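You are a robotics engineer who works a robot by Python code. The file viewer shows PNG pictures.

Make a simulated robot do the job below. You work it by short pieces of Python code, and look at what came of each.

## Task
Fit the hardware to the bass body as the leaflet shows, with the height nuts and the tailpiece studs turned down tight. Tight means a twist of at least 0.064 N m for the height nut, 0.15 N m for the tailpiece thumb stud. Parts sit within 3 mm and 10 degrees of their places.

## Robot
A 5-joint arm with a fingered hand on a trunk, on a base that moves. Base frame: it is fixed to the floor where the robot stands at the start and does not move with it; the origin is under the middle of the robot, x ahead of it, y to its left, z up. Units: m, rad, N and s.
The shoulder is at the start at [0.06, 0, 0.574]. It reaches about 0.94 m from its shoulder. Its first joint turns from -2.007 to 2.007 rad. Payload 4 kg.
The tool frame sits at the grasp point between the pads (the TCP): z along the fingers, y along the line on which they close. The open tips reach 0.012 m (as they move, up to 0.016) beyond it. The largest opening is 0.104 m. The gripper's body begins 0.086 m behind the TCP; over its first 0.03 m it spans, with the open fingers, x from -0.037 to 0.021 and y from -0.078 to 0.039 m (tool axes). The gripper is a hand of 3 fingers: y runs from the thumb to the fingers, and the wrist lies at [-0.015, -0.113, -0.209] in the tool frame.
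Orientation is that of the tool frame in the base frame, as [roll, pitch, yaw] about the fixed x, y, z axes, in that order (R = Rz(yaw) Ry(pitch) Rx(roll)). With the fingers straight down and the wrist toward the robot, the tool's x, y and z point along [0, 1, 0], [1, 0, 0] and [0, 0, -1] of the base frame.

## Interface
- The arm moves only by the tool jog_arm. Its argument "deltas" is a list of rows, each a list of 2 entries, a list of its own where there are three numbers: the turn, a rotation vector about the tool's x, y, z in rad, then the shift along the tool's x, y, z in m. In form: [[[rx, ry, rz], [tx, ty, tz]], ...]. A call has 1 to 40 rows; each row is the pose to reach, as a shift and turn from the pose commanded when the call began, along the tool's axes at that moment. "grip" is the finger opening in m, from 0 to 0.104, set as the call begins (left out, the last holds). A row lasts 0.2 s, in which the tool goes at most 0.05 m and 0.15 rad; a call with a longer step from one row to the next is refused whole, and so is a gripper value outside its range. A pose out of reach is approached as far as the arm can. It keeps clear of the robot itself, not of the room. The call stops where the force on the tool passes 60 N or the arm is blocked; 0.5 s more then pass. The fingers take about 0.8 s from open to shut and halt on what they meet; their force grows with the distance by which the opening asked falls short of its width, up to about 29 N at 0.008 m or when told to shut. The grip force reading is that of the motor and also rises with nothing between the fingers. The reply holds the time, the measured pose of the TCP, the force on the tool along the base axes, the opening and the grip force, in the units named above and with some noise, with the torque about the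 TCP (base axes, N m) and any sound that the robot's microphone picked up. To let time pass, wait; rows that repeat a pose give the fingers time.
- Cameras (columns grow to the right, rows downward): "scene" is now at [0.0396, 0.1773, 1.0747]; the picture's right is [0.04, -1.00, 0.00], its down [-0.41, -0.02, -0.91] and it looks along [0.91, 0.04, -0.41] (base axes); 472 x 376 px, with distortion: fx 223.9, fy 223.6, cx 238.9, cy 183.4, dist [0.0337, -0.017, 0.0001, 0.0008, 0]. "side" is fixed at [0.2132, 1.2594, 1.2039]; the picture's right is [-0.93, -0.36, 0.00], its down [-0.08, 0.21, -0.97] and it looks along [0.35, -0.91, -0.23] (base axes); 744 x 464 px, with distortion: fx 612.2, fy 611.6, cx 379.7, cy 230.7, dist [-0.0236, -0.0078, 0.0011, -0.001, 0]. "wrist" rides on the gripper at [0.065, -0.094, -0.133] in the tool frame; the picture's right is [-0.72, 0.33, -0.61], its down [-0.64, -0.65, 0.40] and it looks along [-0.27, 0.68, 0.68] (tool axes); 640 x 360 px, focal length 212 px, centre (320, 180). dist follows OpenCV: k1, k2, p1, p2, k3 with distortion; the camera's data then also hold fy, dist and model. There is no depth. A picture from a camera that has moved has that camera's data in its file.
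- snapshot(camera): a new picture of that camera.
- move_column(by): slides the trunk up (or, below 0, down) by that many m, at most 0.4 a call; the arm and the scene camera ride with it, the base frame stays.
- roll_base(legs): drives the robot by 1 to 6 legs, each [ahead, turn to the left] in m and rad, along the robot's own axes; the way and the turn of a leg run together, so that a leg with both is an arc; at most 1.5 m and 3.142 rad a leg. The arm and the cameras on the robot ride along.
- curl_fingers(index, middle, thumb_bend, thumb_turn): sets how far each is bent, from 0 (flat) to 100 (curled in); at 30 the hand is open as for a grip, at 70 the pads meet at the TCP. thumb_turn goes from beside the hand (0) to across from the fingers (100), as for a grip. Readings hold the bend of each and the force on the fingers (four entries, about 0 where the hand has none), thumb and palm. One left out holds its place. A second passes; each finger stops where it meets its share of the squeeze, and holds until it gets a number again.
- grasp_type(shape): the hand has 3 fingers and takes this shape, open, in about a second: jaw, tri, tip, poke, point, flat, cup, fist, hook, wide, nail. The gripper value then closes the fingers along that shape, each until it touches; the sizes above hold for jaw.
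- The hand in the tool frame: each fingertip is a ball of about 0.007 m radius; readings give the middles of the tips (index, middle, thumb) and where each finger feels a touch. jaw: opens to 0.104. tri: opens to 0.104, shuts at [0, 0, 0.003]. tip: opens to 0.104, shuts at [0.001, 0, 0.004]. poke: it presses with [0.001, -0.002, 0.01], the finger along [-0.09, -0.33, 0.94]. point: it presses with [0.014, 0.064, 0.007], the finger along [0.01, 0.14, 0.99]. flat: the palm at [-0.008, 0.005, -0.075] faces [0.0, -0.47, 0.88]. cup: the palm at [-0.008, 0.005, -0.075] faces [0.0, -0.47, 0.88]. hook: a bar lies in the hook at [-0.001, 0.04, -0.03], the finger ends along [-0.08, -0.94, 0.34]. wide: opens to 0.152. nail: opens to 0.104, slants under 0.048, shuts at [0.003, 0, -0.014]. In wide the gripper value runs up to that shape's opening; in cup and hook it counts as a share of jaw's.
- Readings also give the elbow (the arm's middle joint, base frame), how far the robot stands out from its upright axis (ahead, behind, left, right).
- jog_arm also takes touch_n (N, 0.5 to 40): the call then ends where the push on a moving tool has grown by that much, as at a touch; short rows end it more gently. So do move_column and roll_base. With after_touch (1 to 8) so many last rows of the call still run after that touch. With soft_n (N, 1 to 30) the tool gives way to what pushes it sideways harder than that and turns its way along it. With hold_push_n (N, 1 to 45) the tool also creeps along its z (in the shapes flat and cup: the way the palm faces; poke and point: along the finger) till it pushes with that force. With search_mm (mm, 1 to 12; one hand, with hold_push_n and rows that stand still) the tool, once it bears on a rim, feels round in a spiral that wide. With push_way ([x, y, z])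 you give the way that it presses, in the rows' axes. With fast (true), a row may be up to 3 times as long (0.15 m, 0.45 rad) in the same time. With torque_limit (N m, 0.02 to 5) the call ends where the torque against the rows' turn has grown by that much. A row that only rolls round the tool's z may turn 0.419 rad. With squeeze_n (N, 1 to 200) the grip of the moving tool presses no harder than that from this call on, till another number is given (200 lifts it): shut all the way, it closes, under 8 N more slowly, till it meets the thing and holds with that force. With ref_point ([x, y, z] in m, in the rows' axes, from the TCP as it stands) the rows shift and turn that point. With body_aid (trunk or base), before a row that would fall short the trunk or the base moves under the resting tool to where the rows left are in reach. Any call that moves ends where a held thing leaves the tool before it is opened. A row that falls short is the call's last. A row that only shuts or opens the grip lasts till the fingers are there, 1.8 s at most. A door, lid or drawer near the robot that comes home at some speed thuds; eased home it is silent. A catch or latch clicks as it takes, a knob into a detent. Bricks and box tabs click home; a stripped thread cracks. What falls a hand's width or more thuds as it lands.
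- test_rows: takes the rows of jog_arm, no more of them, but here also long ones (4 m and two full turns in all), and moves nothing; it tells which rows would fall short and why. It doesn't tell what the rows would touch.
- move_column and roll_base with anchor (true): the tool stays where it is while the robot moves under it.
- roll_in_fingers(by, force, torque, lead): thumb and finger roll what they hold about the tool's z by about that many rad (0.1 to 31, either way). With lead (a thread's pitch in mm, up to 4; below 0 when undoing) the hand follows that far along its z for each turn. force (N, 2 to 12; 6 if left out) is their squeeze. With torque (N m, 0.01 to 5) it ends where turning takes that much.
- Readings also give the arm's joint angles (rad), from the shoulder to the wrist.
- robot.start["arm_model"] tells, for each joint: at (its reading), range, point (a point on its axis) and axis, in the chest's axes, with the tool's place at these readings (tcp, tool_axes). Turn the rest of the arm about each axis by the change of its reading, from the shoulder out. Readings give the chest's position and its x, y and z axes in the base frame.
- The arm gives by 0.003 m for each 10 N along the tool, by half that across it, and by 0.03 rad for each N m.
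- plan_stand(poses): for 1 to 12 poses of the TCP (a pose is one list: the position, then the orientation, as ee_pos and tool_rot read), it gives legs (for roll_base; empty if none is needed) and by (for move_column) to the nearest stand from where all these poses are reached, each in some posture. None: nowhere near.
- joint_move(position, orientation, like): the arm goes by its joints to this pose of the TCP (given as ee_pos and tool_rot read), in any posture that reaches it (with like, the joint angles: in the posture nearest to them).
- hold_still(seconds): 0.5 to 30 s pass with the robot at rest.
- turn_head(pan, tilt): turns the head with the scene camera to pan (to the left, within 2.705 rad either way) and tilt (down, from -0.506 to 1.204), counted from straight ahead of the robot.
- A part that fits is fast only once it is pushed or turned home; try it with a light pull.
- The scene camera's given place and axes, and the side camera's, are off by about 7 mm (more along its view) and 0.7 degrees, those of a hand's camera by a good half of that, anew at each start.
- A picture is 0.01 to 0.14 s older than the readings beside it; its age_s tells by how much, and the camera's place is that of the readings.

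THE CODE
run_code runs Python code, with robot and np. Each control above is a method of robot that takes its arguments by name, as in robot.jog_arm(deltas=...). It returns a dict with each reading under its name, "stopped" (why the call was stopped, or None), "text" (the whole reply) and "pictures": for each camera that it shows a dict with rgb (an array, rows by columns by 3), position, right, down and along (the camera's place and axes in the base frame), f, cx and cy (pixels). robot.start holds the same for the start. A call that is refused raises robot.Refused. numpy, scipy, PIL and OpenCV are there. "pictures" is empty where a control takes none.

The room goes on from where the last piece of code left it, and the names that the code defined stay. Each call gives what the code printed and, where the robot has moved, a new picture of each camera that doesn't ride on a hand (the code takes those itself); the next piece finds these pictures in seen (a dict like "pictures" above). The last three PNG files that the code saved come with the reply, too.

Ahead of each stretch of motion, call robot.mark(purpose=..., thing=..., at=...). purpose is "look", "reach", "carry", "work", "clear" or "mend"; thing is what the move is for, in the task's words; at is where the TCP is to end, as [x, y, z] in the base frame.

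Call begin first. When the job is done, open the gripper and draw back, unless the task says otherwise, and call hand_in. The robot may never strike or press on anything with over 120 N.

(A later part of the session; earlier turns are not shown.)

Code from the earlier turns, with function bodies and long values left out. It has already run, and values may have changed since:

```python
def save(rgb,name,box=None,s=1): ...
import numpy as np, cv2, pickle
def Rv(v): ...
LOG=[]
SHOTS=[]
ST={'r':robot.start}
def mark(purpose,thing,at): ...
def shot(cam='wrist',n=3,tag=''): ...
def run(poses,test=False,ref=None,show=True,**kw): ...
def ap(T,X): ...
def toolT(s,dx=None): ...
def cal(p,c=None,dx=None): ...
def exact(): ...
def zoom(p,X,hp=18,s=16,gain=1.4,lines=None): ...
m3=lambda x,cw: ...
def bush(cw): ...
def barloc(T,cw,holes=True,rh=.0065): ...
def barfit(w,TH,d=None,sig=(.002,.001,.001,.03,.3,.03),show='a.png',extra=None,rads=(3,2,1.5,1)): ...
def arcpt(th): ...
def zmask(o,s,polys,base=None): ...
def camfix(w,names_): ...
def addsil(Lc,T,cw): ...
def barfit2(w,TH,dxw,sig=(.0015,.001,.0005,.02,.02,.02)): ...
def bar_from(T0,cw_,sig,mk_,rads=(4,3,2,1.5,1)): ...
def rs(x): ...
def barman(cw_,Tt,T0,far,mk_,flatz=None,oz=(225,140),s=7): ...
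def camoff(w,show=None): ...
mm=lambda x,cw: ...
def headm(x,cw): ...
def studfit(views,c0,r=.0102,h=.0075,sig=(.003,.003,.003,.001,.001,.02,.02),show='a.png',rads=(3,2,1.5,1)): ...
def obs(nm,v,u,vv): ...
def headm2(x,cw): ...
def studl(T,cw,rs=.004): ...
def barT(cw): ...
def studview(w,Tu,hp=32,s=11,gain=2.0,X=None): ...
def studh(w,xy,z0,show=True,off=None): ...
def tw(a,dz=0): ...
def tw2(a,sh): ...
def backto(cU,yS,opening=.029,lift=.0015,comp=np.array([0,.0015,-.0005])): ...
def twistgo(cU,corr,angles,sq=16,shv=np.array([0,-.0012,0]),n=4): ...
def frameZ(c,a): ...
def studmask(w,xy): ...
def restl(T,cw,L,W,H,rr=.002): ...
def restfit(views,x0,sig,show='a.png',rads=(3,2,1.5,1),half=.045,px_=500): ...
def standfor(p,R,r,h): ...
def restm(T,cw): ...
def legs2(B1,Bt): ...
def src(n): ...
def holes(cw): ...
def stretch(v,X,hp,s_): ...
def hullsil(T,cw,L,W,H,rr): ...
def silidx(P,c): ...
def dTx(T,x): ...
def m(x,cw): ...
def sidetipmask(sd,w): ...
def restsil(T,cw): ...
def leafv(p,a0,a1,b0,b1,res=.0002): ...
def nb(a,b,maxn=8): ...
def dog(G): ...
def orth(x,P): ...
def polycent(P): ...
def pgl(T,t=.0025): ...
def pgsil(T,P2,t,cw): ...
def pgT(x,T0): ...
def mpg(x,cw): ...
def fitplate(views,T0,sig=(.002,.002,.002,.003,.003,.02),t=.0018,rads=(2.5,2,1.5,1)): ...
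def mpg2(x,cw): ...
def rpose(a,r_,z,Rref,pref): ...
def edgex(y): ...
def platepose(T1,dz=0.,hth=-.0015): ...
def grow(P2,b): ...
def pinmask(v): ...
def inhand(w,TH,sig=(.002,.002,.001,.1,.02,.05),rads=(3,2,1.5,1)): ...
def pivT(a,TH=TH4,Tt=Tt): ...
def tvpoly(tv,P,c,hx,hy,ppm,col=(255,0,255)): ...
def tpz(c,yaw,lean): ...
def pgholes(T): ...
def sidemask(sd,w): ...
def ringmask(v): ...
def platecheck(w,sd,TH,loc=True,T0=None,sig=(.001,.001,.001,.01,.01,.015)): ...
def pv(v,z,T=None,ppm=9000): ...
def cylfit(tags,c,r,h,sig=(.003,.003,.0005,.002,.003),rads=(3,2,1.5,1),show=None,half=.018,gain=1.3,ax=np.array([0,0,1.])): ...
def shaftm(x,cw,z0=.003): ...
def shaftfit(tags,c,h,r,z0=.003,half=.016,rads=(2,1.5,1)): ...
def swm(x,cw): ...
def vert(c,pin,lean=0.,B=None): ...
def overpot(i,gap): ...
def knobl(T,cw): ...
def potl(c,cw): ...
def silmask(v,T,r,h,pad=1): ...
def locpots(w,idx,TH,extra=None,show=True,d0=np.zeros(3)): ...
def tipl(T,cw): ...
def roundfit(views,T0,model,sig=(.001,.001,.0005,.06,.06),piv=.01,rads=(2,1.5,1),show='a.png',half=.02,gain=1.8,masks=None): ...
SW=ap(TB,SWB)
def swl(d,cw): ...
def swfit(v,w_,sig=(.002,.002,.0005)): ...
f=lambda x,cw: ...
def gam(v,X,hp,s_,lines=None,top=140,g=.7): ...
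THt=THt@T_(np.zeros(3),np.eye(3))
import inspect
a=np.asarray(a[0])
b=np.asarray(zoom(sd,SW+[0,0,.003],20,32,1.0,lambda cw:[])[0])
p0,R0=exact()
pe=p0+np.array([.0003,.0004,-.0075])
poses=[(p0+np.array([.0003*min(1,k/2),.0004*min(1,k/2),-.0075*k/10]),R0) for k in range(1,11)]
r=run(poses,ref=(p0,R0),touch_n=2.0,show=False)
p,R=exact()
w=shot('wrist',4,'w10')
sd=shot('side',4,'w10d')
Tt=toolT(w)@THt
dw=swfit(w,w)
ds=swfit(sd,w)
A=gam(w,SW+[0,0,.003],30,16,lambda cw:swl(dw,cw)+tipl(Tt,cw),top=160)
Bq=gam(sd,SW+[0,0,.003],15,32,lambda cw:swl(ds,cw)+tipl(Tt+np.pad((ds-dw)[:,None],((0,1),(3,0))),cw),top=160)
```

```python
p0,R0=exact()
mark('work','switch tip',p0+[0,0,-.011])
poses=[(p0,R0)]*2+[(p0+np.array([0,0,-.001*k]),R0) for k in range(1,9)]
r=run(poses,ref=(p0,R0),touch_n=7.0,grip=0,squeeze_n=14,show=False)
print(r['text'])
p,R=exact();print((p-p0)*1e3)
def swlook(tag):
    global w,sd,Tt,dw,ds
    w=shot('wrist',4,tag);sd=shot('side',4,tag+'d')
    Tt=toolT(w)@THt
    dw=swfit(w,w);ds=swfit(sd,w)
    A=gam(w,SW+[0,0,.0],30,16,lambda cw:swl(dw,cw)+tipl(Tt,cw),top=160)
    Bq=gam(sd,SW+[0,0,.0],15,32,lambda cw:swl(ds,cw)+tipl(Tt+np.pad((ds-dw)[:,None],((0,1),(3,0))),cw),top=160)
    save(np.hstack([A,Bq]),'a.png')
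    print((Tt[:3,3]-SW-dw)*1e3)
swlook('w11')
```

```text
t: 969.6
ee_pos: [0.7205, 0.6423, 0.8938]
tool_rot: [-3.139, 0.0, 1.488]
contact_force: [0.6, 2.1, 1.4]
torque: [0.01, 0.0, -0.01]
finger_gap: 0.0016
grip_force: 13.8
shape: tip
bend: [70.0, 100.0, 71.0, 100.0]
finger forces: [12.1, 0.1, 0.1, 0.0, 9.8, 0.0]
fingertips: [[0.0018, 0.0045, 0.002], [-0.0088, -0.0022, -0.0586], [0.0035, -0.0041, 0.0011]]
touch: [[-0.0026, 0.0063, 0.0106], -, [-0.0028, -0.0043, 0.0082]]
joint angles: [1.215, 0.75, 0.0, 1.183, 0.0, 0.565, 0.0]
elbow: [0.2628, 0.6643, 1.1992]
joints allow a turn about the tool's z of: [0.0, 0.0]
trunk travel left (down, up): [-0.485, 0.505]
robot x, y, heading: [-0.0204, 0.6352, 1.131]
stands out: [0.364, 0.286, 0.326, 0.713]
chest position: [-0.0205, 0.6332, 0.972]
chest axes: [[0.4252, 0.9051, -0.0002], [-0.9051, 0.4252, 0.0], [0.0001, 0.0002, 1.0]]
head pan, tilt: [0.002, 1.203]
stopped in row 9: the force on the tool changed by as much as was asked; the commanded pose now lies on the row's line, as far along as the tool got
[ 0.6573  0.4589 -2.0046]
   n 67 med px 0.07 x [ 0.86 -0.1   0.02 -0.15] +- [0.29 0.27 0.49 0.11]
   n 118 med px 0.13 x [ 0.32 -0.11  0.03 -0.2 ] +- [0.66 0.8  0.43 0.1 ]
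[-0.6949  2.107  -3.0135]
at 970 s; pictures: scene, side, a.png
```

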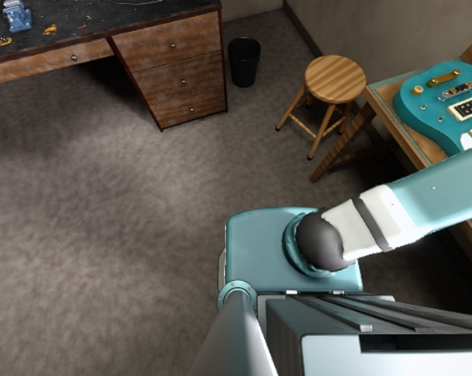

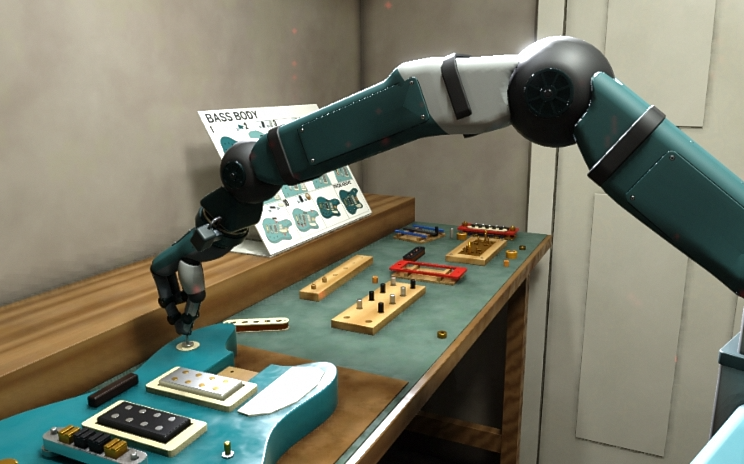

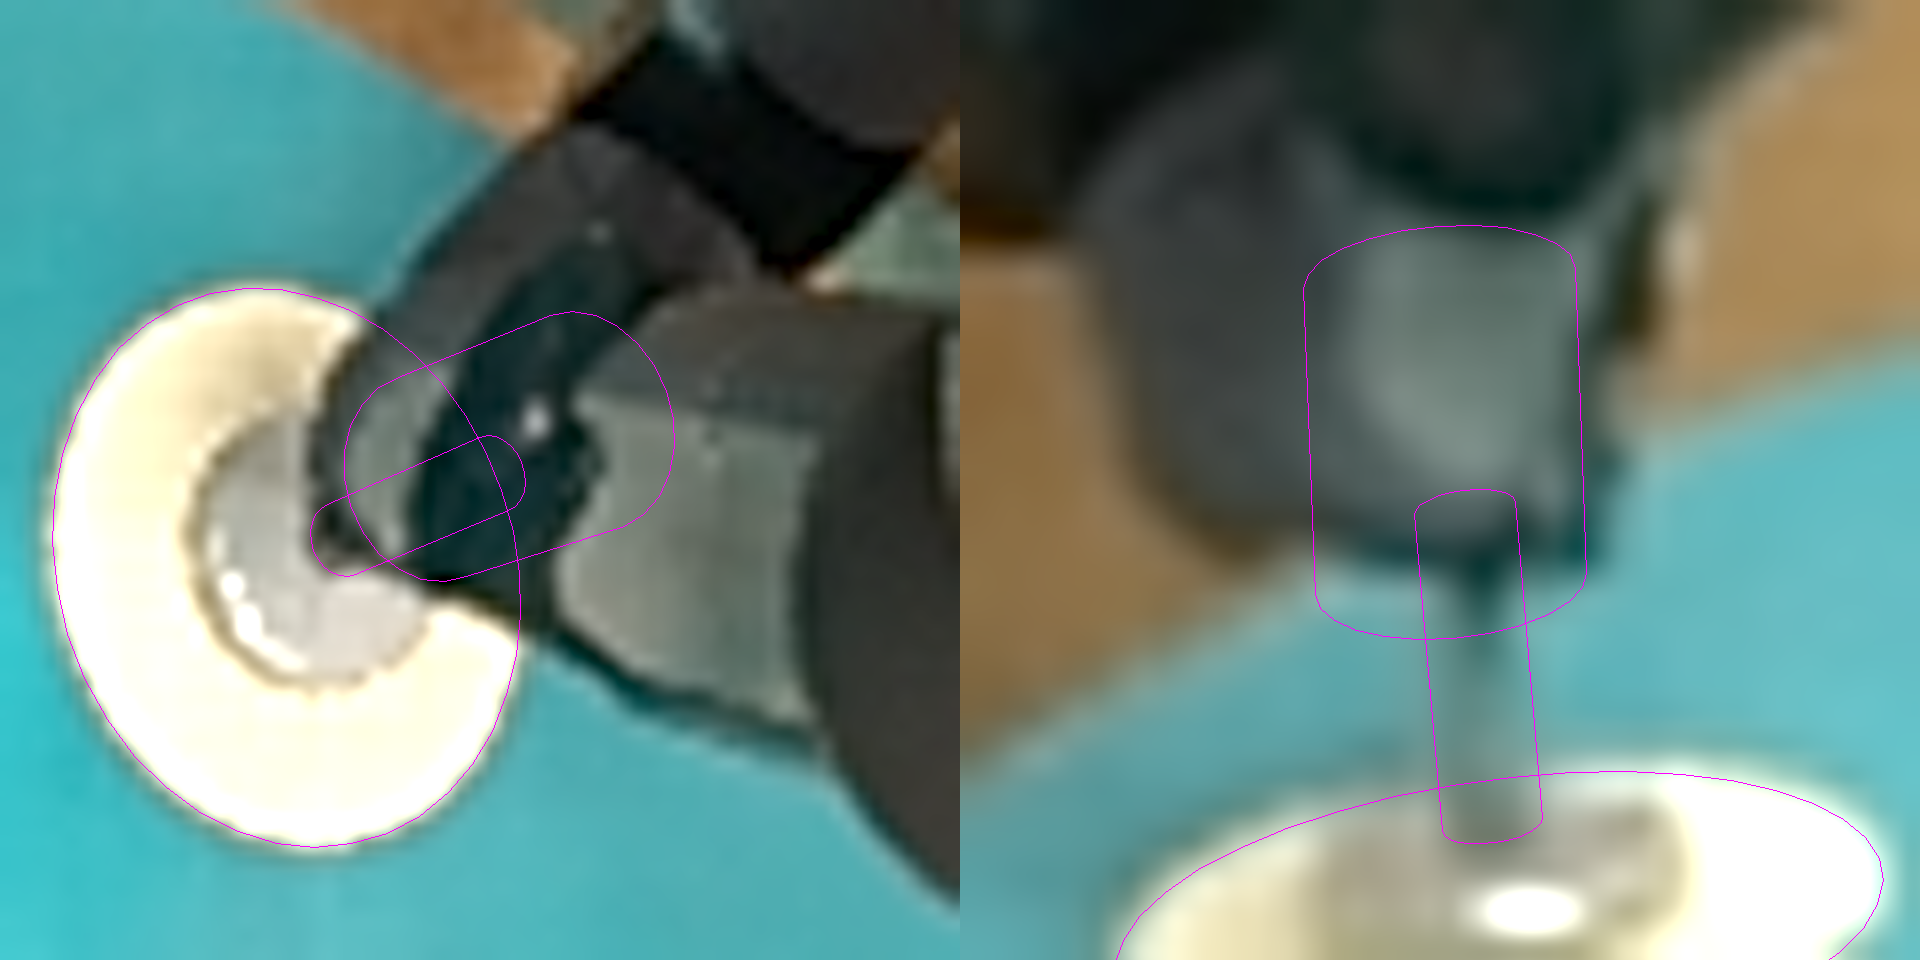

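```python
S={s['tag']:s for s in SHOTS}
A=gam(w,SW,70,7,None,top=150);Bq=gam(sd,SW+[0,0,.005],35,14,None,top=130)
save(np.hstack([A,Bq]),'a.png')
A=gam(S['w10'],SW,70,7,None,top=150);Bq=gam(S['w10d'],SW+[0,0,.005],35,14,None,top=130)
save(np.hstack([A,Bq]),'b.png')
save(w['rgb'],'c.png',s=2)
print(LOG[-1]['text'] if isinstance(LOG[-1],dict) else LOG[-1])
```

```text
t: 969.6
ee_pos: [0.7205, 0.6423, 0.8938]
tool_rot: [-3.139, 0.0, 1.488]
contact_force: [0.6, 2.1, 1.4]
torque: [0.01, 0.0, -0.01]
finger_gap: 0.0016
grip_force: 13.8
shape: tip
bend: [70.0, 100.0, 71.0, 100.0]
finger forces: [12.1, 0.1, 0.1, 0.0, 9.8, 0.0]
fingertips: [[0.0018, 0.0045, 0.002], [-0.0088, -0.0022, -0.0586], [0.0035, -0.0041, 0.0011]]
touch: [[-0.0026, 0.0063, 0.0106], -, [-0.0028, -0.0043, 0.0082]]
joint angles: [1.215, 0.75, 0.0, 1.183, 0.0, 0.565, 0.0]
elbow: [0.2628, 0.6643, 1.1992]
joints allow a turn about the tool's z of: [0.0, 0.0]
trunk travel left (down, up): [-0.485, 0.505]
robot x, y, heading: [-0.0204, 0.6352, 1.131]
stands out: [0.364, 0.286, 0.326, 0.713]
chest position: [-0.0205, 0.6332, 0.972]
chest axes: [[0.4252, 0.9051, -0.0002], [-0.9051, 0.4252, 0.0], [0.0001, 0.0002, 1.0]]
head pan, tilt: [0.002, 1.203]
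stopped in row 9: the force on the tool changed by as much as was asked; the commanded pose now lies on the row's line, as far along as the tool got
at 970 s; pictures: a.png, b.png, c.png
```

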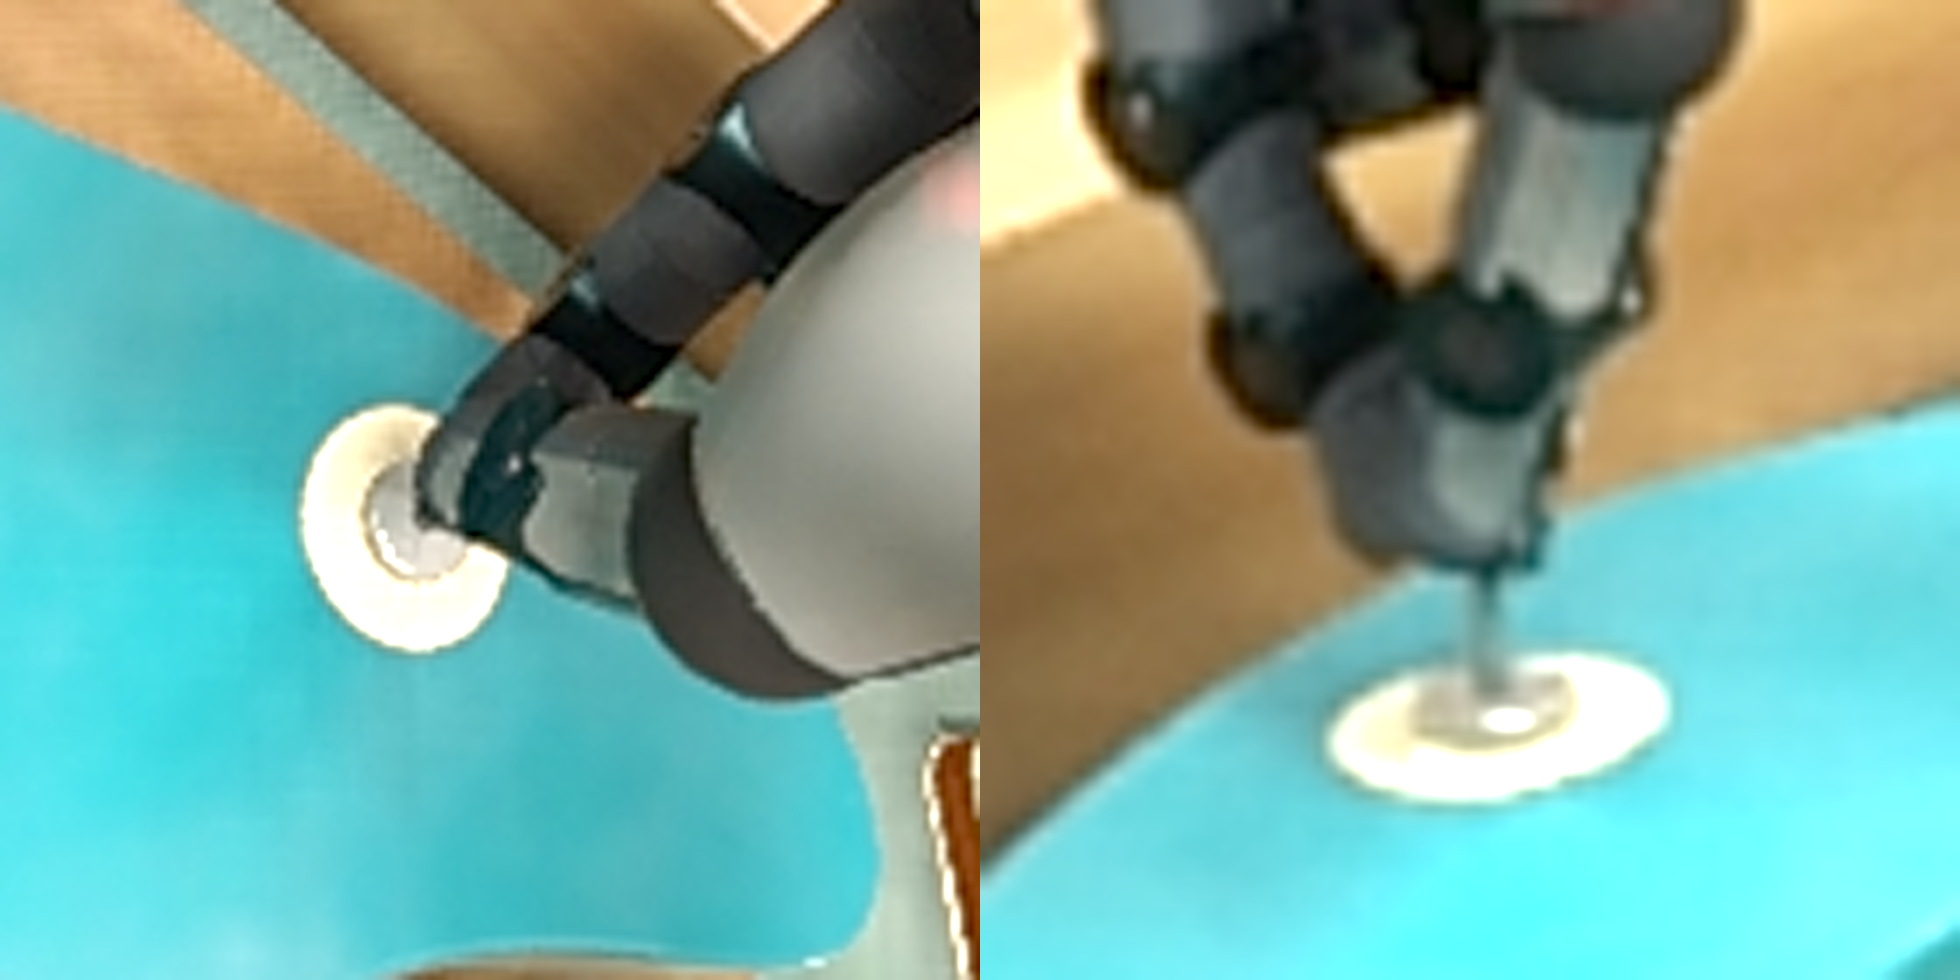

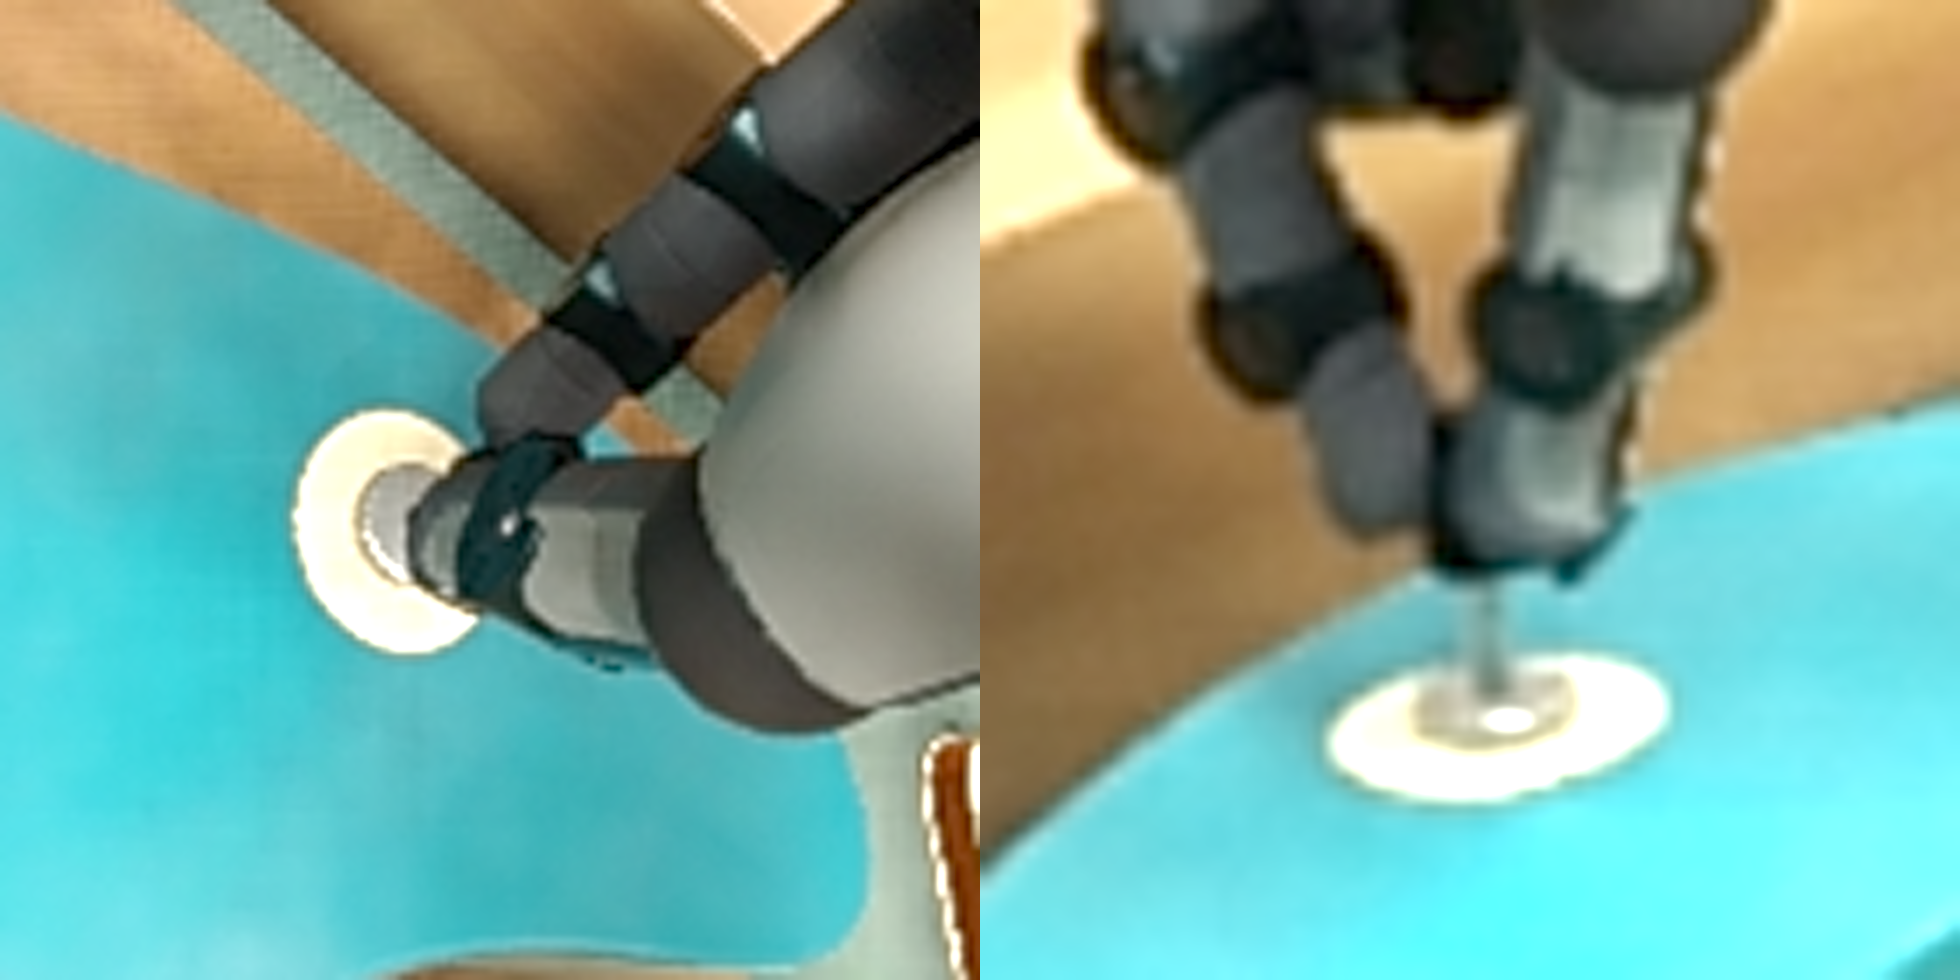

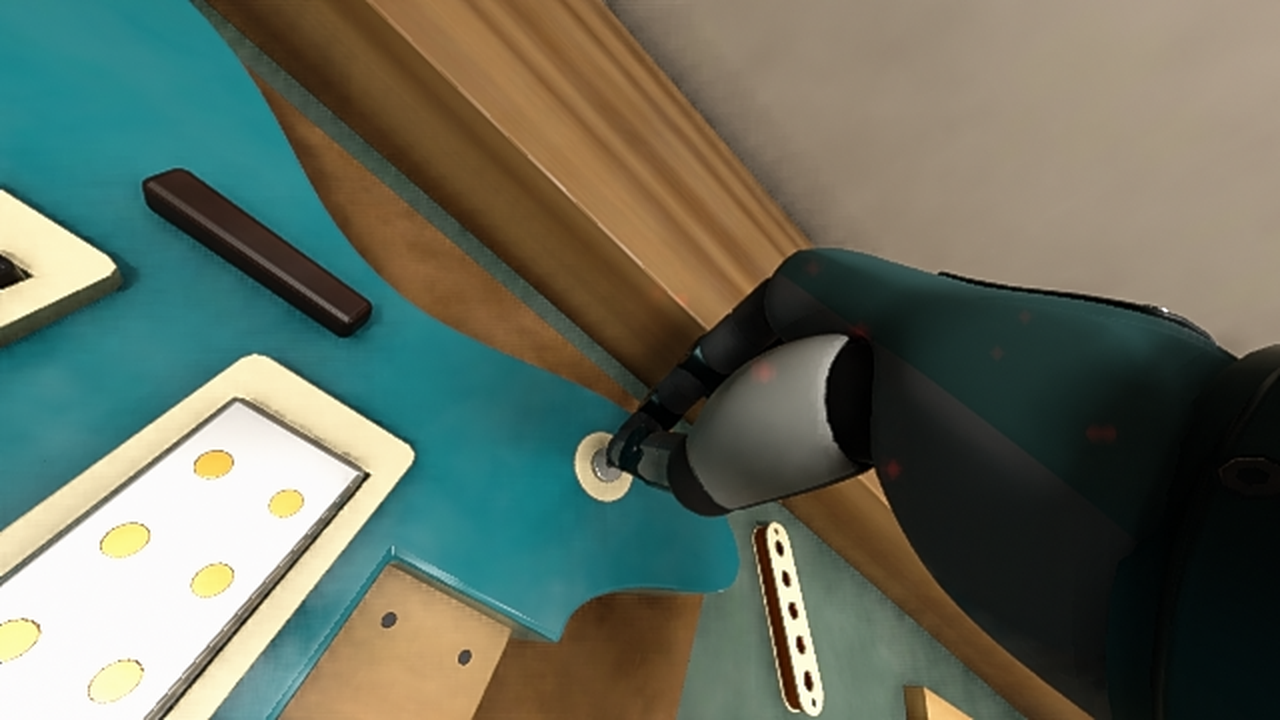

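```python
a=np.asarray(S['w10d']['rgb'],np.float32);b=np.asarray(sd['rgb'],np.float32)
sd2=shot('side',8,'w11e');b=np.asarray(sd2['rgb'],np.float32)
g=(b.mean()/a.mean())
d=np.abs(cv2.GaussianBlur(b-a*g,(0,0),.8)).max(2)
save(np.clip(d*6,0,255).astype(np.uint8)[...,None].repeat(3,2),'a.png',s=2)
save(b.astype(np.uint8),'b.png',box=(120,200,560,420),s=4)
```

```text
at 970 s; pictures: a.png, b.png
```

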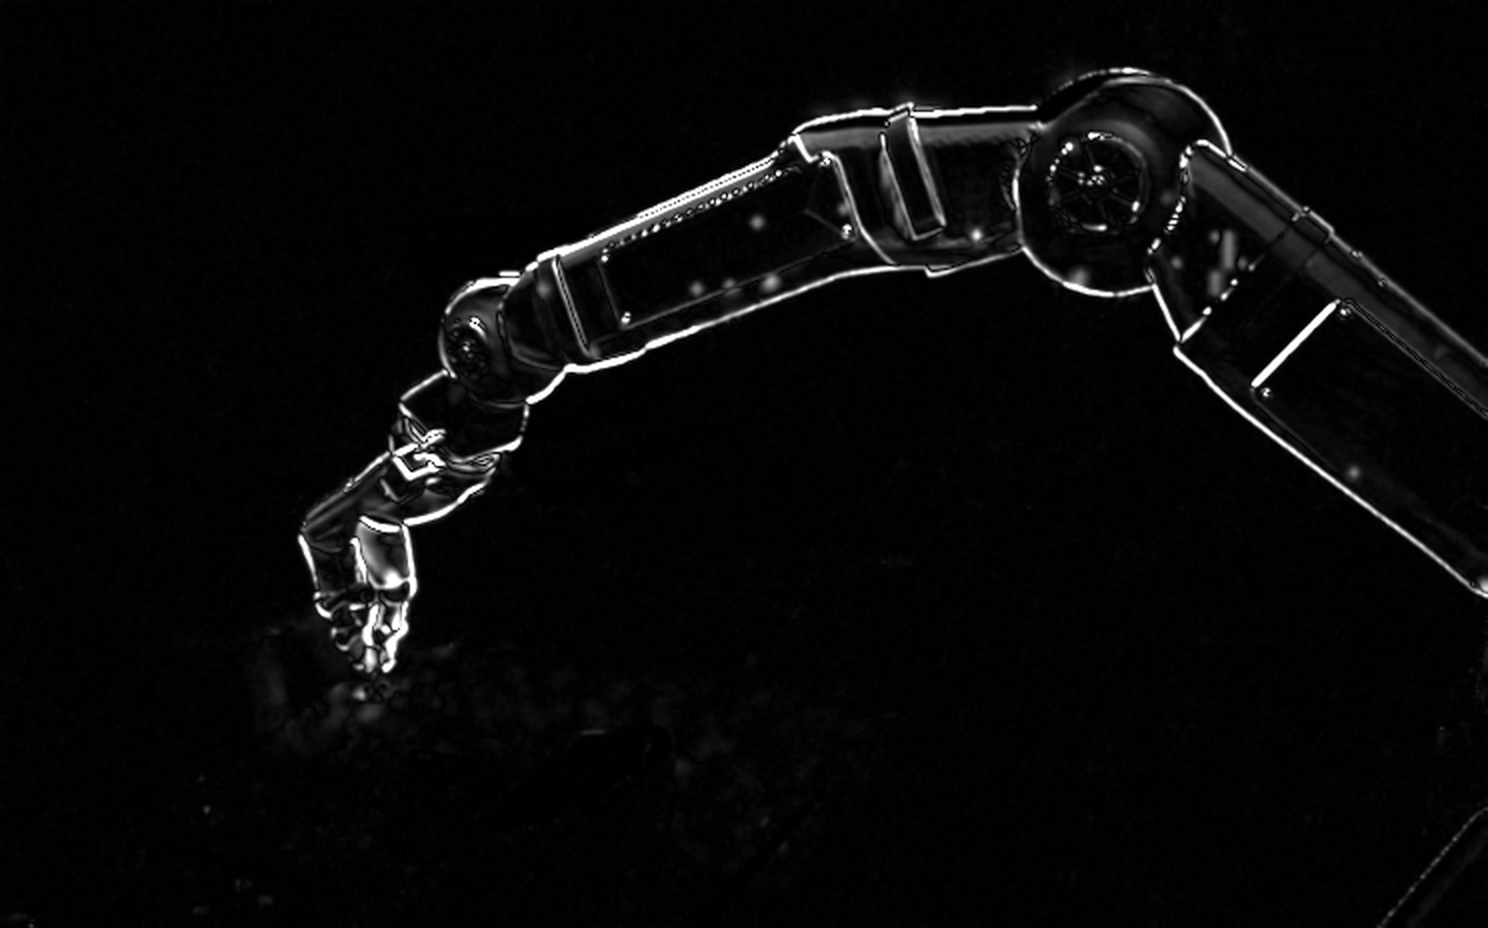

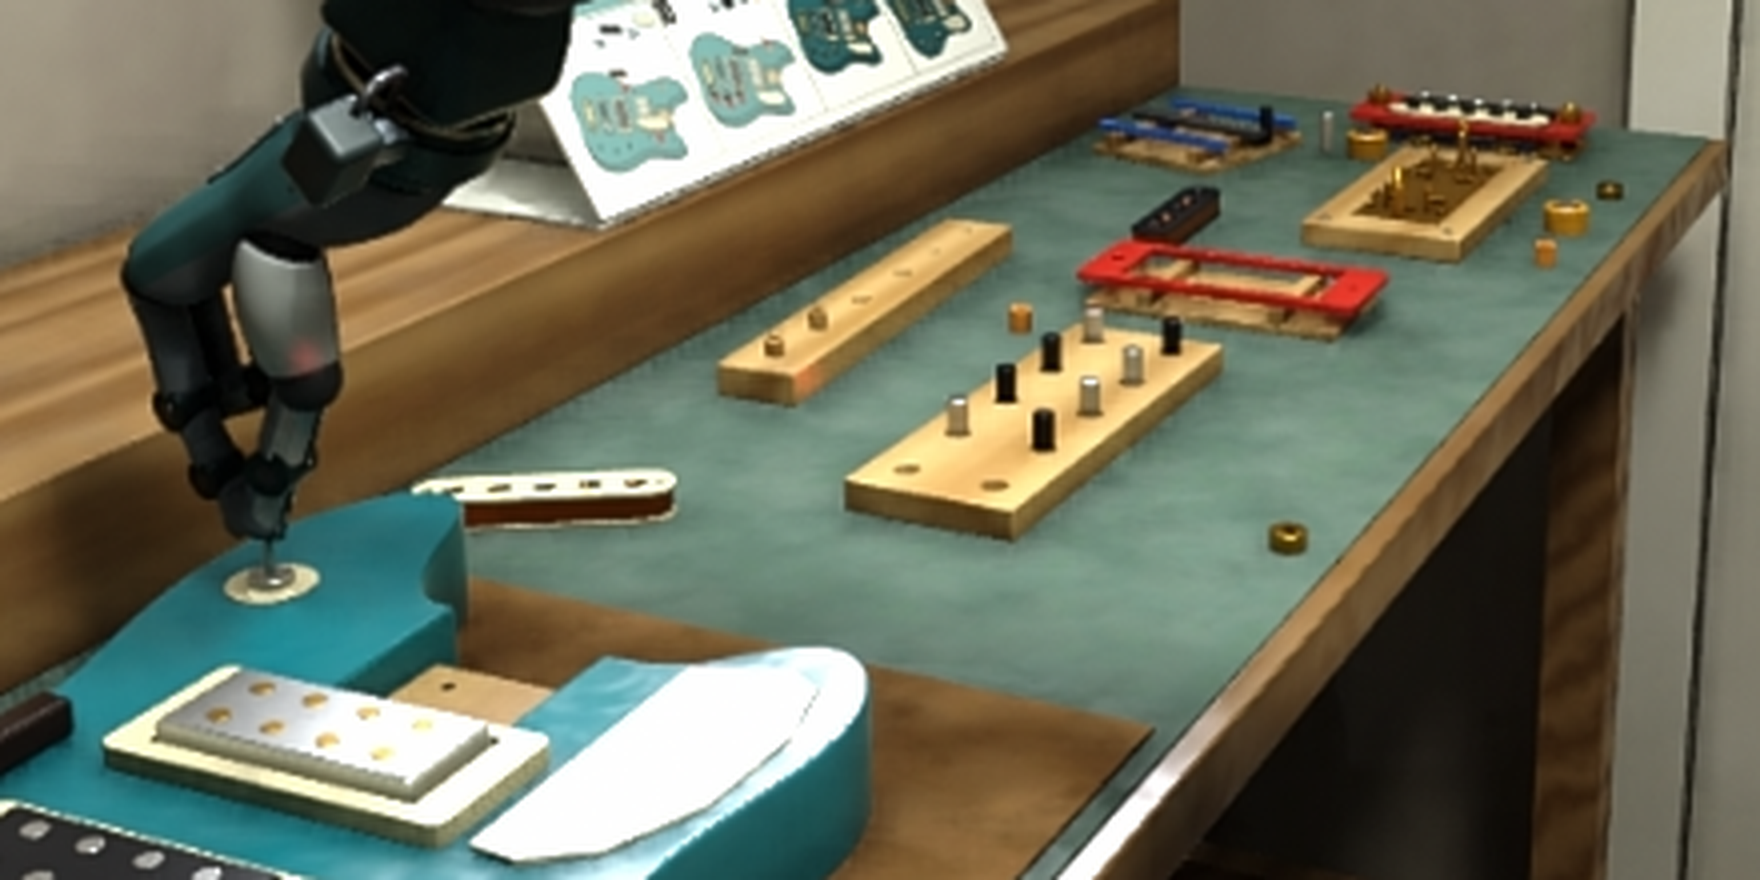

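```python
for r_ in LOG:
    if r_.get('shape')=='tip' and r_.get('grip_force',0)>2.0 and r_['t']>560:
        ft=np.array(r_['fingertips'])
        print(r_['t'],r_['finger_gap'],r_['grip_force'],r_['bend'],np.round(ft[0]*1e3,1),np.round(ft[2]*1e3,1),[None if t is None else list(np.round(np.array(t)*1e3,1)) for t in r_.get('touch',[])], r_['contact_force'])
w2=shot('wrist',8,'w11f')
A=gam(w2,SW,30,16,None,top=90);Bq=gam(sd2,SW+[0,0,.004],15,32,None,top=90)
save(np.hstack([A,Bq]),'a.png')
```

```text
64(2.9)]] [-0.6, -0.1, 0.7]
749.4 0.0179 5.0 [64.0, 99.0, 62.0, 100.0] [-0.3 13.4  4.1] [  0.3 -17.    2.6] [[np.float64(0.2), np.float64(9.6), np.float64(4.5)], None, [np.float64(1.0), np.float64(-11.2), np.float64(3.3)]] [-0.4, -0.2, 0.6]
754.5 0.0179 4.6 [64.0, 99.0, 62.0, 100.0] [-0.3 13.4  4.1] [  0.3 -17.    2.6] [[np.float64(0.5), np.float64(8.6), np.float64(3.6)], None, [np.float64(0.0), np.float64(-11.2), np.float64(3.3)]] [1.1, 0.5, 0.4]
756.7 0.0174 5.1 [65.0, 99.0, 62.0, 100.0] [ 1.1 12.8  4.3] [  0.3 -17.    2.6] [[np.float64(1.3), np.float64(8.5), np.float64(3.2)], None, [np.float64(-0.9), np.float64(-12.2), np.float64(3.2)]] [-2.1, -1.3, -1.4]
757.6 0.0166 5.4 [65.0, 99.0, 63.0, 100.0] [ 0.  15.2  4.6] [  0.7 -16.6   3.4] [[np.float64(0.7), np.float64(7.8), np.float64(4.3)], None, [np.float64(0.1), np.float64(-11.9), np.float64(3.2)]] [-0.4, -1.0, 0.0]
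819.8 0.016 15.1 [65.0, 99.0, 63.0, 100.0] [ 1.1 12.   3.6] [ -0.3 -15.9   2.7] [[np.float64(0.9), np.float64(9.1), np.float64(3.0)], None, [np.float64(0.6), np.float64(-10.1), np.float64(1.4)]] [1.4, -0.3, 0.4]
822.3 0.0161 17.3 [66.0, 100.0, 62.0, 100.0] [ 1.5 11.2  2.6] [ -2.6 -16.3   1.7] [[np.float64(-1.1), np.float64(8.8), np.float64(5.0)], None, [np.float64(-0.9), np.float64(-10.9), np.float64(1.8)]] [1.5, 0.0, -1.6]
822.8 0.0161 17.0 [66.0, 100.0, 62.0, 100.0] [ 1.5 11.2  2.6] [ -2.6 -16.3   1.7] [[np.float64(-1.0), np.float64(9.3), np.float64(5.1)], None, [np.float64(-2.1), np.float64(-11.4), np.float64(2.2)]] [3.2, -0.7, -2.6]
823.3 0.0154 17.2 [66.0, 100.0, 62.0, 100.0] [ 1.2 12.4  4.2] [ -2.  -16.3   1.6] [[np.float64(1.9), np.float64(8.9), np.float64(3.9)], None, [np.float64(-0.9), np.float64(-10.8), np.float64(2.3)]] [4.4, -1.2, -1.7]
823.8 0.0154 16.7 [66.0, 100.0, 62.0, 100.0] [ 1.2 12.4  4.2] [ -2.  -16.3   1.6] [[np.float64(0.7), np.float64(9.2), np.float64(3.4)], None, [np.float64(0.0), np.float64(-10.8), np.float64(1.3)]] [3.9, -1.1, -1.4]
824.4 0.0154 16.4 [66.0, 100.0, 62.0, 100.0] [ 1.2 12.4  4.2] [ -2.  -16.3   1.6] [[np.float64(1.2), np.float64(9.1), np.float64(3.7)], None, [np.float64(-0.5), np.float64(-11.1), np.float64(2.3)]] [3.9, -3.5, -1.0]
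825.3 0.0143 18.5 [65.0, 100.0, 63.0, 100.0] [-0.1 12.7  3.9] [  1.7 -15.3   3.6] [[np.float64(-2.9), np.float64(11.9), np.float64(8.3)], None, [np.float64(1.6), np.float64(-11.3), np.float64(3.1)]] [2.0, -1.3, 1.6]
825.8 0.0143 18.3 [65.0, 100.0, 63.0, 100.0] [-0.1 12.7  3.9] [  1.7 -15.3   3.6] [[np.float64(-3.1), np.float64(11.8), np.float64(7.5)], None, [np.float64(1.8), np.float64(-11.2), np.float64(2.5)]] [1.6, -1.5, 0.3]
826.3 0.0143 18.4 [65.0, 100.0, 63.0, 100.0] [-0.1 12.7  3.9] [  1.7 -15.3   3.6] [[np.float64(-3.1), np.float64(11.5), np.float64(8.4)], None, [np.float64(2.4), np.float64(-10.8), np.float64(2.6)]] [1.3, -2.5, 0.0]
826.8 0.0143 18.8 [65.0, 100.0, 63.0, 100.0] [-0.1 12.7  3.9] [  1.7 -15.3   3.6] [[np.float64(-3.3), np.float64(11.6), np.float64(8.6)], None, [np.float64(1.6), np.float64(-11.5), np.float64(3.5)]] [1.3, -2.0, 0.3]
827.3 0.0155 18.3 [65.0, 100.0, 63.0, 100.0] [-0.1 12.7  3.9] [  2.4 -15.5   2. ] [[np.float64(-2.5), np.float64(12.7), np.float64(8.6)], None, [np.float64(2.5), np.float64(-11.0), np.float64(1.4)]] [0.4, -2.3, 0.4]
842.0 0.0099 5.6 [66.0, 97.0, 67.0, 100.0] [ 1.4 11.6  4.5] [  0.2 -12.    3. ] [[np.float64(0.2), np.float64(7.6), np.float64(2.5)], None, [np.float64(0.4), np.float64(-6.9), np.float64(3.7)]] [0.0, 0.0, 0.1]
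843.6 0.0099 5.8 [66.0, 100.0, 67.0, 100.0] [ 1.4 11.6  4.5] [  0.2 -12.    3. ] [[np.float64(-0.1), np.float64(6.6), np.float64(3.0)], None, [np.float64(0.4), np.float64(-6.0), np.float64(3.3)]] [-0.1, 0.1, 0.4]
845.0 0.01 5.7 [66.0, 100.0, 67.0, 100.0] [ 1.4 11.6  4.5] [  0.2 -12.    3. ] [[np.float64(-0.6), np.float64(6.9), np.float64(3.0)], None, [np.float64(-0.2), np.float64(-6.1), np.float64(2.8)]] [-0.5, 0.1, -0.4]
850.6 0.01 6.0 [66.0, 100.0, 67.0, 100.0] [ 1.4 11.6  4.5] [  0.2 -12.    3. ] [[np.float64(0.2), np.float64(7.2), np.float64(3.2)], None, [np.float64(-0.3), np.float64(-6.8), np.float64(3.7)]] [0.4, -0.1, 0.0]
852.3 0.01 6.2 [66.0, 100.0, 67.0, 100.0] [ 1.4 11.6  4.5] [  0.2 -12.    3. ] [[np.float64(-0.4), np.float64(6.8), np.float64(3.5)], None, [np.float64(0.2), np.float64(-6.0), np.float64(3.1)]] [-0.3, 0.0, 0.2]
853.1 0.01 6.1 [66.0, 100.0, 67.0, 100.0] [ 1.4 11.6  4.5] [  0.2 -12.    3. ] [[np.float64(0.5), np.float64(6.9), np.float64(2.6)], None, [np.float64(-0.4), np.float64(-6.0), np.float64(2.9)]] [-0.2, 0.8, -0.5]
854.9 0.0098 12.9 [66.0, 100.0, 67.0, 100.0] [ 2.2 12.7  3.6] [ -0.2 -10.7   3. ] [[np.float64(1.9), np.float64(7.5), np.float64(3.8)], None, [np.float64(0.0), np.float64(-5.3), np.float64(3.2)]] [0.4, 0.6, 1.4]
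856.9 0.0081 24.4 [66.0, 100.0, 67.0, 100.0] [ 1.3 10.4  4.7] [ -1.3 -10.5   2.3] [[np.float64(1.0), np.float64(8.2), np.float64(6.2)], None, [np.float64(-0.9), np.float64(-4.7), np.float64(3.0)]] [-0.1, -1.8, 16.9]
861.6 0.0 19.7 [70.0, 100.0, 70.0, 100.0] [1.3 2.5 4.1] [-2.5 -4.7  1.7] [] [-1.1, 0.6, 2.5]
865.0 0.0082 7.4 [69.0, 98.0, 63.0, 100.0] [1.8 7.2 4. ] [ -0.2 -16.1   3.4] [[np.float64(1.7), np.float64(3.3), np.float64(4.2)], None, [np.float64(-0.1), np.float64(-10.3), np.float64(2.7)]] [1.3, -1.0, 0.0]
866.4 0.0071 7.1 [69.0, 100.0, 64.0, 100.0] [1.8 7.2 4. ] [  0.9 -16.4   4. ] [[np.float64(2.0), np.float64(1.6), np.float64(4.6)], None, [np.float64(1.5), np.float64(-9.5), np.float64(2.6)]] [-0.7, 0.3, -5.4]
884.3 0.0435 6.2 [53.0, 99.0, 52.0, 100.0] [-0.6 28.2  4. ] [  0.8 -29.7   3.2] [[np.float64(-0.5), np.float64(23.4), np.float64(4.0)], None, [np.float64(1.0), np.float64(-24.9), np.float64(3.4)]] [-0.7, -0.4, 0.3]
893.5 0.046 5.0 [53.0, 98.0, 52.0, 100.0] [-1.2 29.6  4. ] [  0.5 -32.2   3.3] [[np.float64(-0.2), np.float64(24.9), np.float64(4.0)], None, [np.float64(0.6), np.float64(-24.6), np.float64(3.5)]] [0.2, -0.2, 0.0]
894.7 0.0445 4.5 [53.0, 99.0, 53.0, 100.0] [-1.2 29.6  4. ] [  0.5 -32.2   3.3] [[np.float64(0.1), np.float64(25.0), np.float64(2.9)], None, [np.float64(-0.3), np.float64(-26.2), np.float64(2.5)]] [0.3, -0.3, -0.3]
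897.4 0.0437 5.6 [52.0, 99.0, 53.0, 100.0] [-0.4 30.6  4.3] [ -0.1 -30.3   2.9] [[np.float64(-0.4), np.float64(24.8), np.float64(4.1)], None, [np.float64(1.1), np.float64(-25.0), np.float64(3.5)]] [-0.6, -0.2, -0.3]
898.0 0.0437 5.3 [52.0, 99.0, 53.0, 100.0] [ 0.  28.9  4.2] [  0.3 -30.7   3.2] [[np.float64(1.2), np.float64(24.7), np.float64(4.6)], None, [np.float64(1.0), np.float64(-25.5), np.float64(2.8)]] [-0.8, -0.2, -0.4]
958.5 0.0022 5.3 [65.0, 97.0, 68.0, 100.0] [1.  9.9 5.4] [ -0.1 -11.5   3.3] [[np.float64(0.7), np.float64(6.4), np.float64(4.9)], None, [np.float64(0.5), np.float64(-5.3), np.float64(2.2)]] [-0.1, -0.7, 0.4]
961.7 0.0022 3.2 [68.0, 97.0, 70.0, 100.0] [0.7 7.2 3.7] [  0.2 -10.8   4.1] [[np.float64(0.7), np.float64(6.0), np.float64(3.7)], None, [np.float64(-0.9), np.float64(-4.9), np.float64(3.7)]] [-0.1, 0.9, -1.0]
962.8 0.0022 2.7 [68.0, 97.0, 70.0, 100.0] [0.7 7.2 3.7] [  0.2 -10.8   4.1] [[np.float64(-0.3), np.float64(6.6), np.float64(4.5)], None, [np.float64(-1.6), np.float64(-4.9), np.float64(4.5)]] [-0.3, 0.2, 0.2]
964.5 0.0025 3.6 [67.0, 97.0, 69.0, 100.0] [0.9 9.1 4.4] [  1.4 -10.2   2.4] [[np.float64(0.2), np.float64(5.1), np.float64(3.8)], None, [np.float64(-0.1), np.float64(-4.3), np.float64(4.0)]] [1.3, 0.3, 2.4]
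965.1 0.0025 3.2 [68.0, 97.0, 69.0, 100.0] [1.6 8.7 3.6] [  0.9 -10.2   2.7] [[np.float64(-0.1), np.float64(6.1), np.float64(4.1)], None, [np.float64(-0.6), np.float64(-4.2), np.float64(3.8)]] [0.3, 0.0, 0.0]
967.2 0.003 2.8 [68.0, 97.0, 69.0, 100.0] [1.6 8.7 3.6] [  0.9 -10.2   2.7] [[np.float64(-0.9), np.float64(6.1), np.float64(3.7)], None, [np.float64(-0.6), np.float64(-4.0), np.float64(4.5)]] [0.3, 0.2, 1.0]
969.6 0.0016 13.8 [70.0, 100.0, 71.0, 100.0] [1.8 4.5 2. ] [ 3.5 -4.1  1.1] [[np.float64(-2.6), np.float64(6.3), np.float64(10.6)], None, [np.float64(-2.8), np.float64(-4.3), np.float64(8.2)]] [0.6, 2.1, 1.4]
at 970 s; pictures: a.png
```

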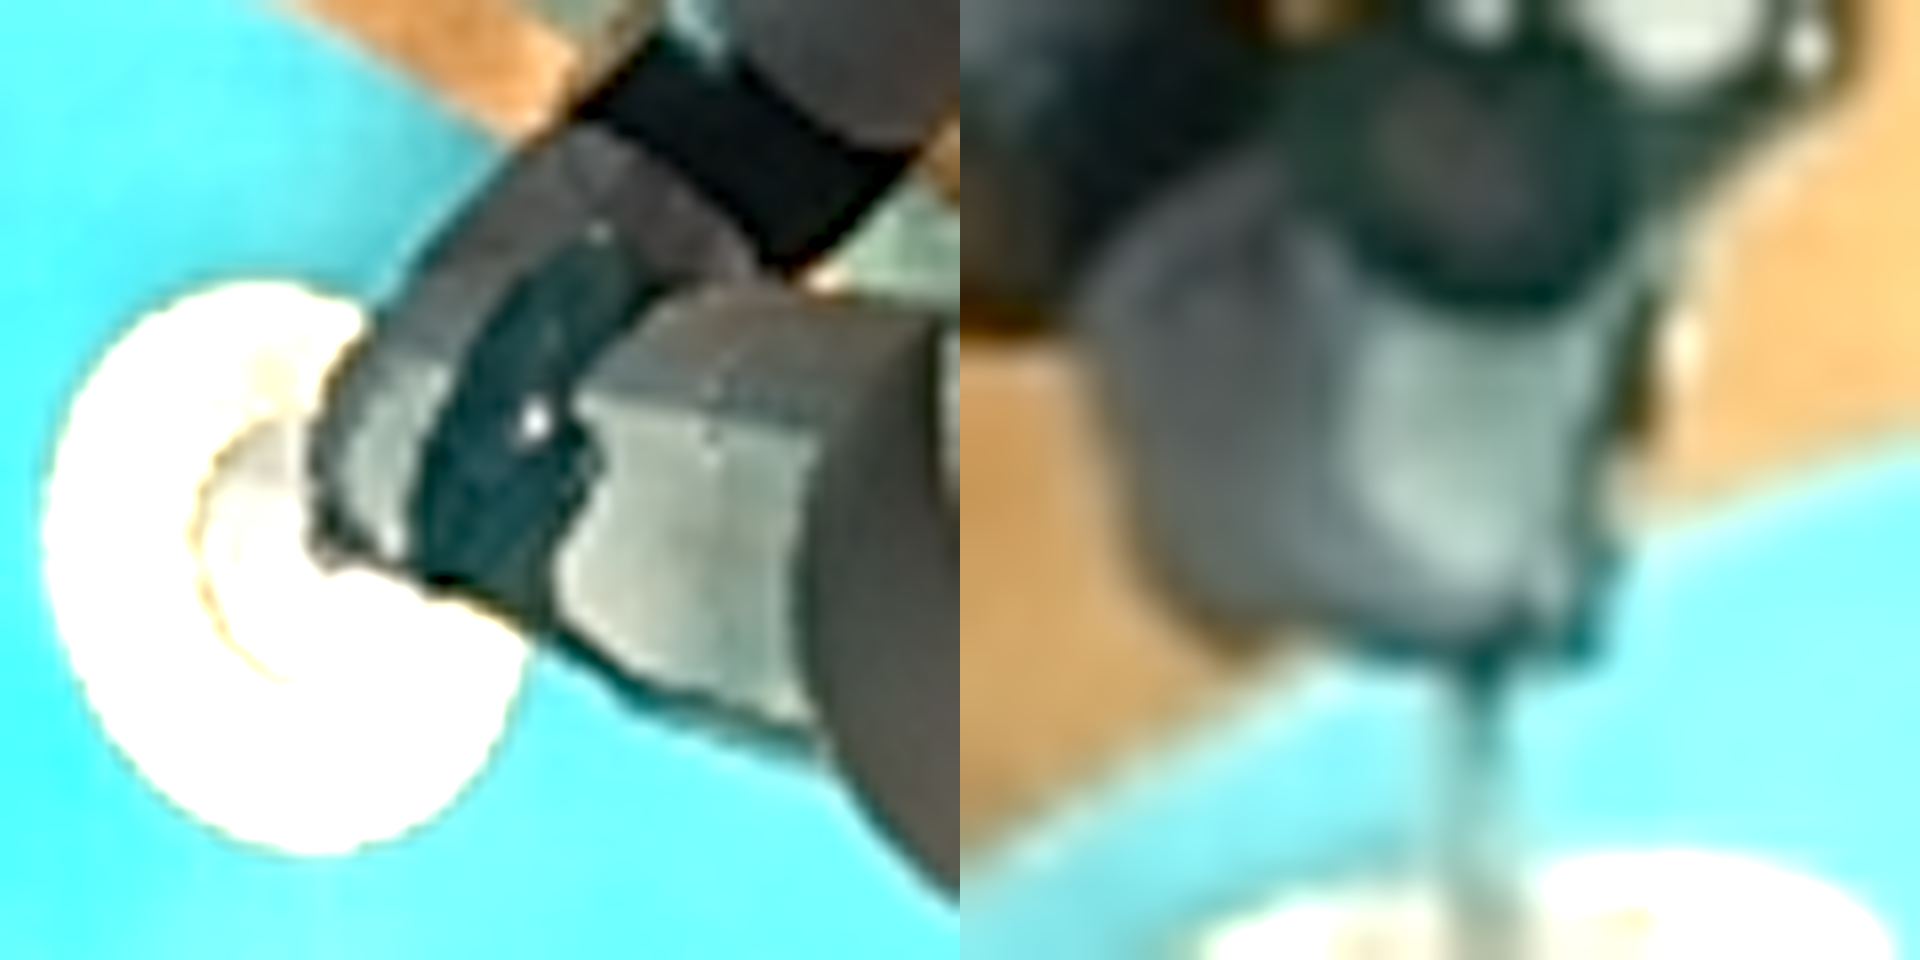

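```python
Tw=toolT(w2);print(np.linalg.inv(Tw)@np.r_[SW+dw,1]*1e3)
def hyp(tilt,az,off):
    ax=Rv(np.array([-np.sin(az),np.cos(az),0])*tilt)@np.array([0,0,1.])
    T=np.eye(4);T[:3,:3]=Rv(np.array([-np.sin(az),np.cos(az),0])*tilt);T[:3,3]=SW+off-ax*.001;return T
def balls(v,off):
    ft=np.array(ST['r']['fingertips']);out=[]
    for i in (0,2):
        c=ap(Tw,ft[i])+off;cw=cal(v)['position'];d=c-cw;d/=np.linalg.norm(d);e1=np.cross(d,[0,0,1]);e1/=np.linalg.norm(e1);e2=np.cross(d,e1)
        t=np.linspace(0,2*np.pi,40);out.append(c+.006*(np.cos(t)[:,None]*e1+np.sin(t)[:,None]*e2))
    return out
rows=[]
for tilt in (0,.45):
    A=gam(w2,SW,30,12,lambda cw:swl(dw,cw)+tipl(hyp(tilt,-np.pi/2,dw),cw)+balls(w2,0),top=130);Bq=gam(sd2,SW+[0,0,.004],15,24,lambda cw:swl(ds,cw)+tipl(hyp(tilt,-np.pi/2,ds),cw)+balls(sd2,ds-dw),top=130)
    rows.append(np.hstack([A,Bq]))
save(np.vstack(rows),'a.png')
print([s['tag'] for s in SHOTS[-30:]])
```

```text
[  -3.0394    0.8595    9.9824 1000.    ]
['k2d', 'k3', 'k4', 'k5', 'k6', 'k7', 'w1', 'w1d', 'w2', 'w2d', 'w3', 'w3d', 'w4', 'w4d', 'w5', 'w5d', 'w6', 'w6d', 'w7', 'w7d', 'w8', 'w8d', 'w9', 'w9d', 'w10', 'w10d', 'w11', 'w11d', 'w11e', 'w11f']
at 970 s; pictures: a.png
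```

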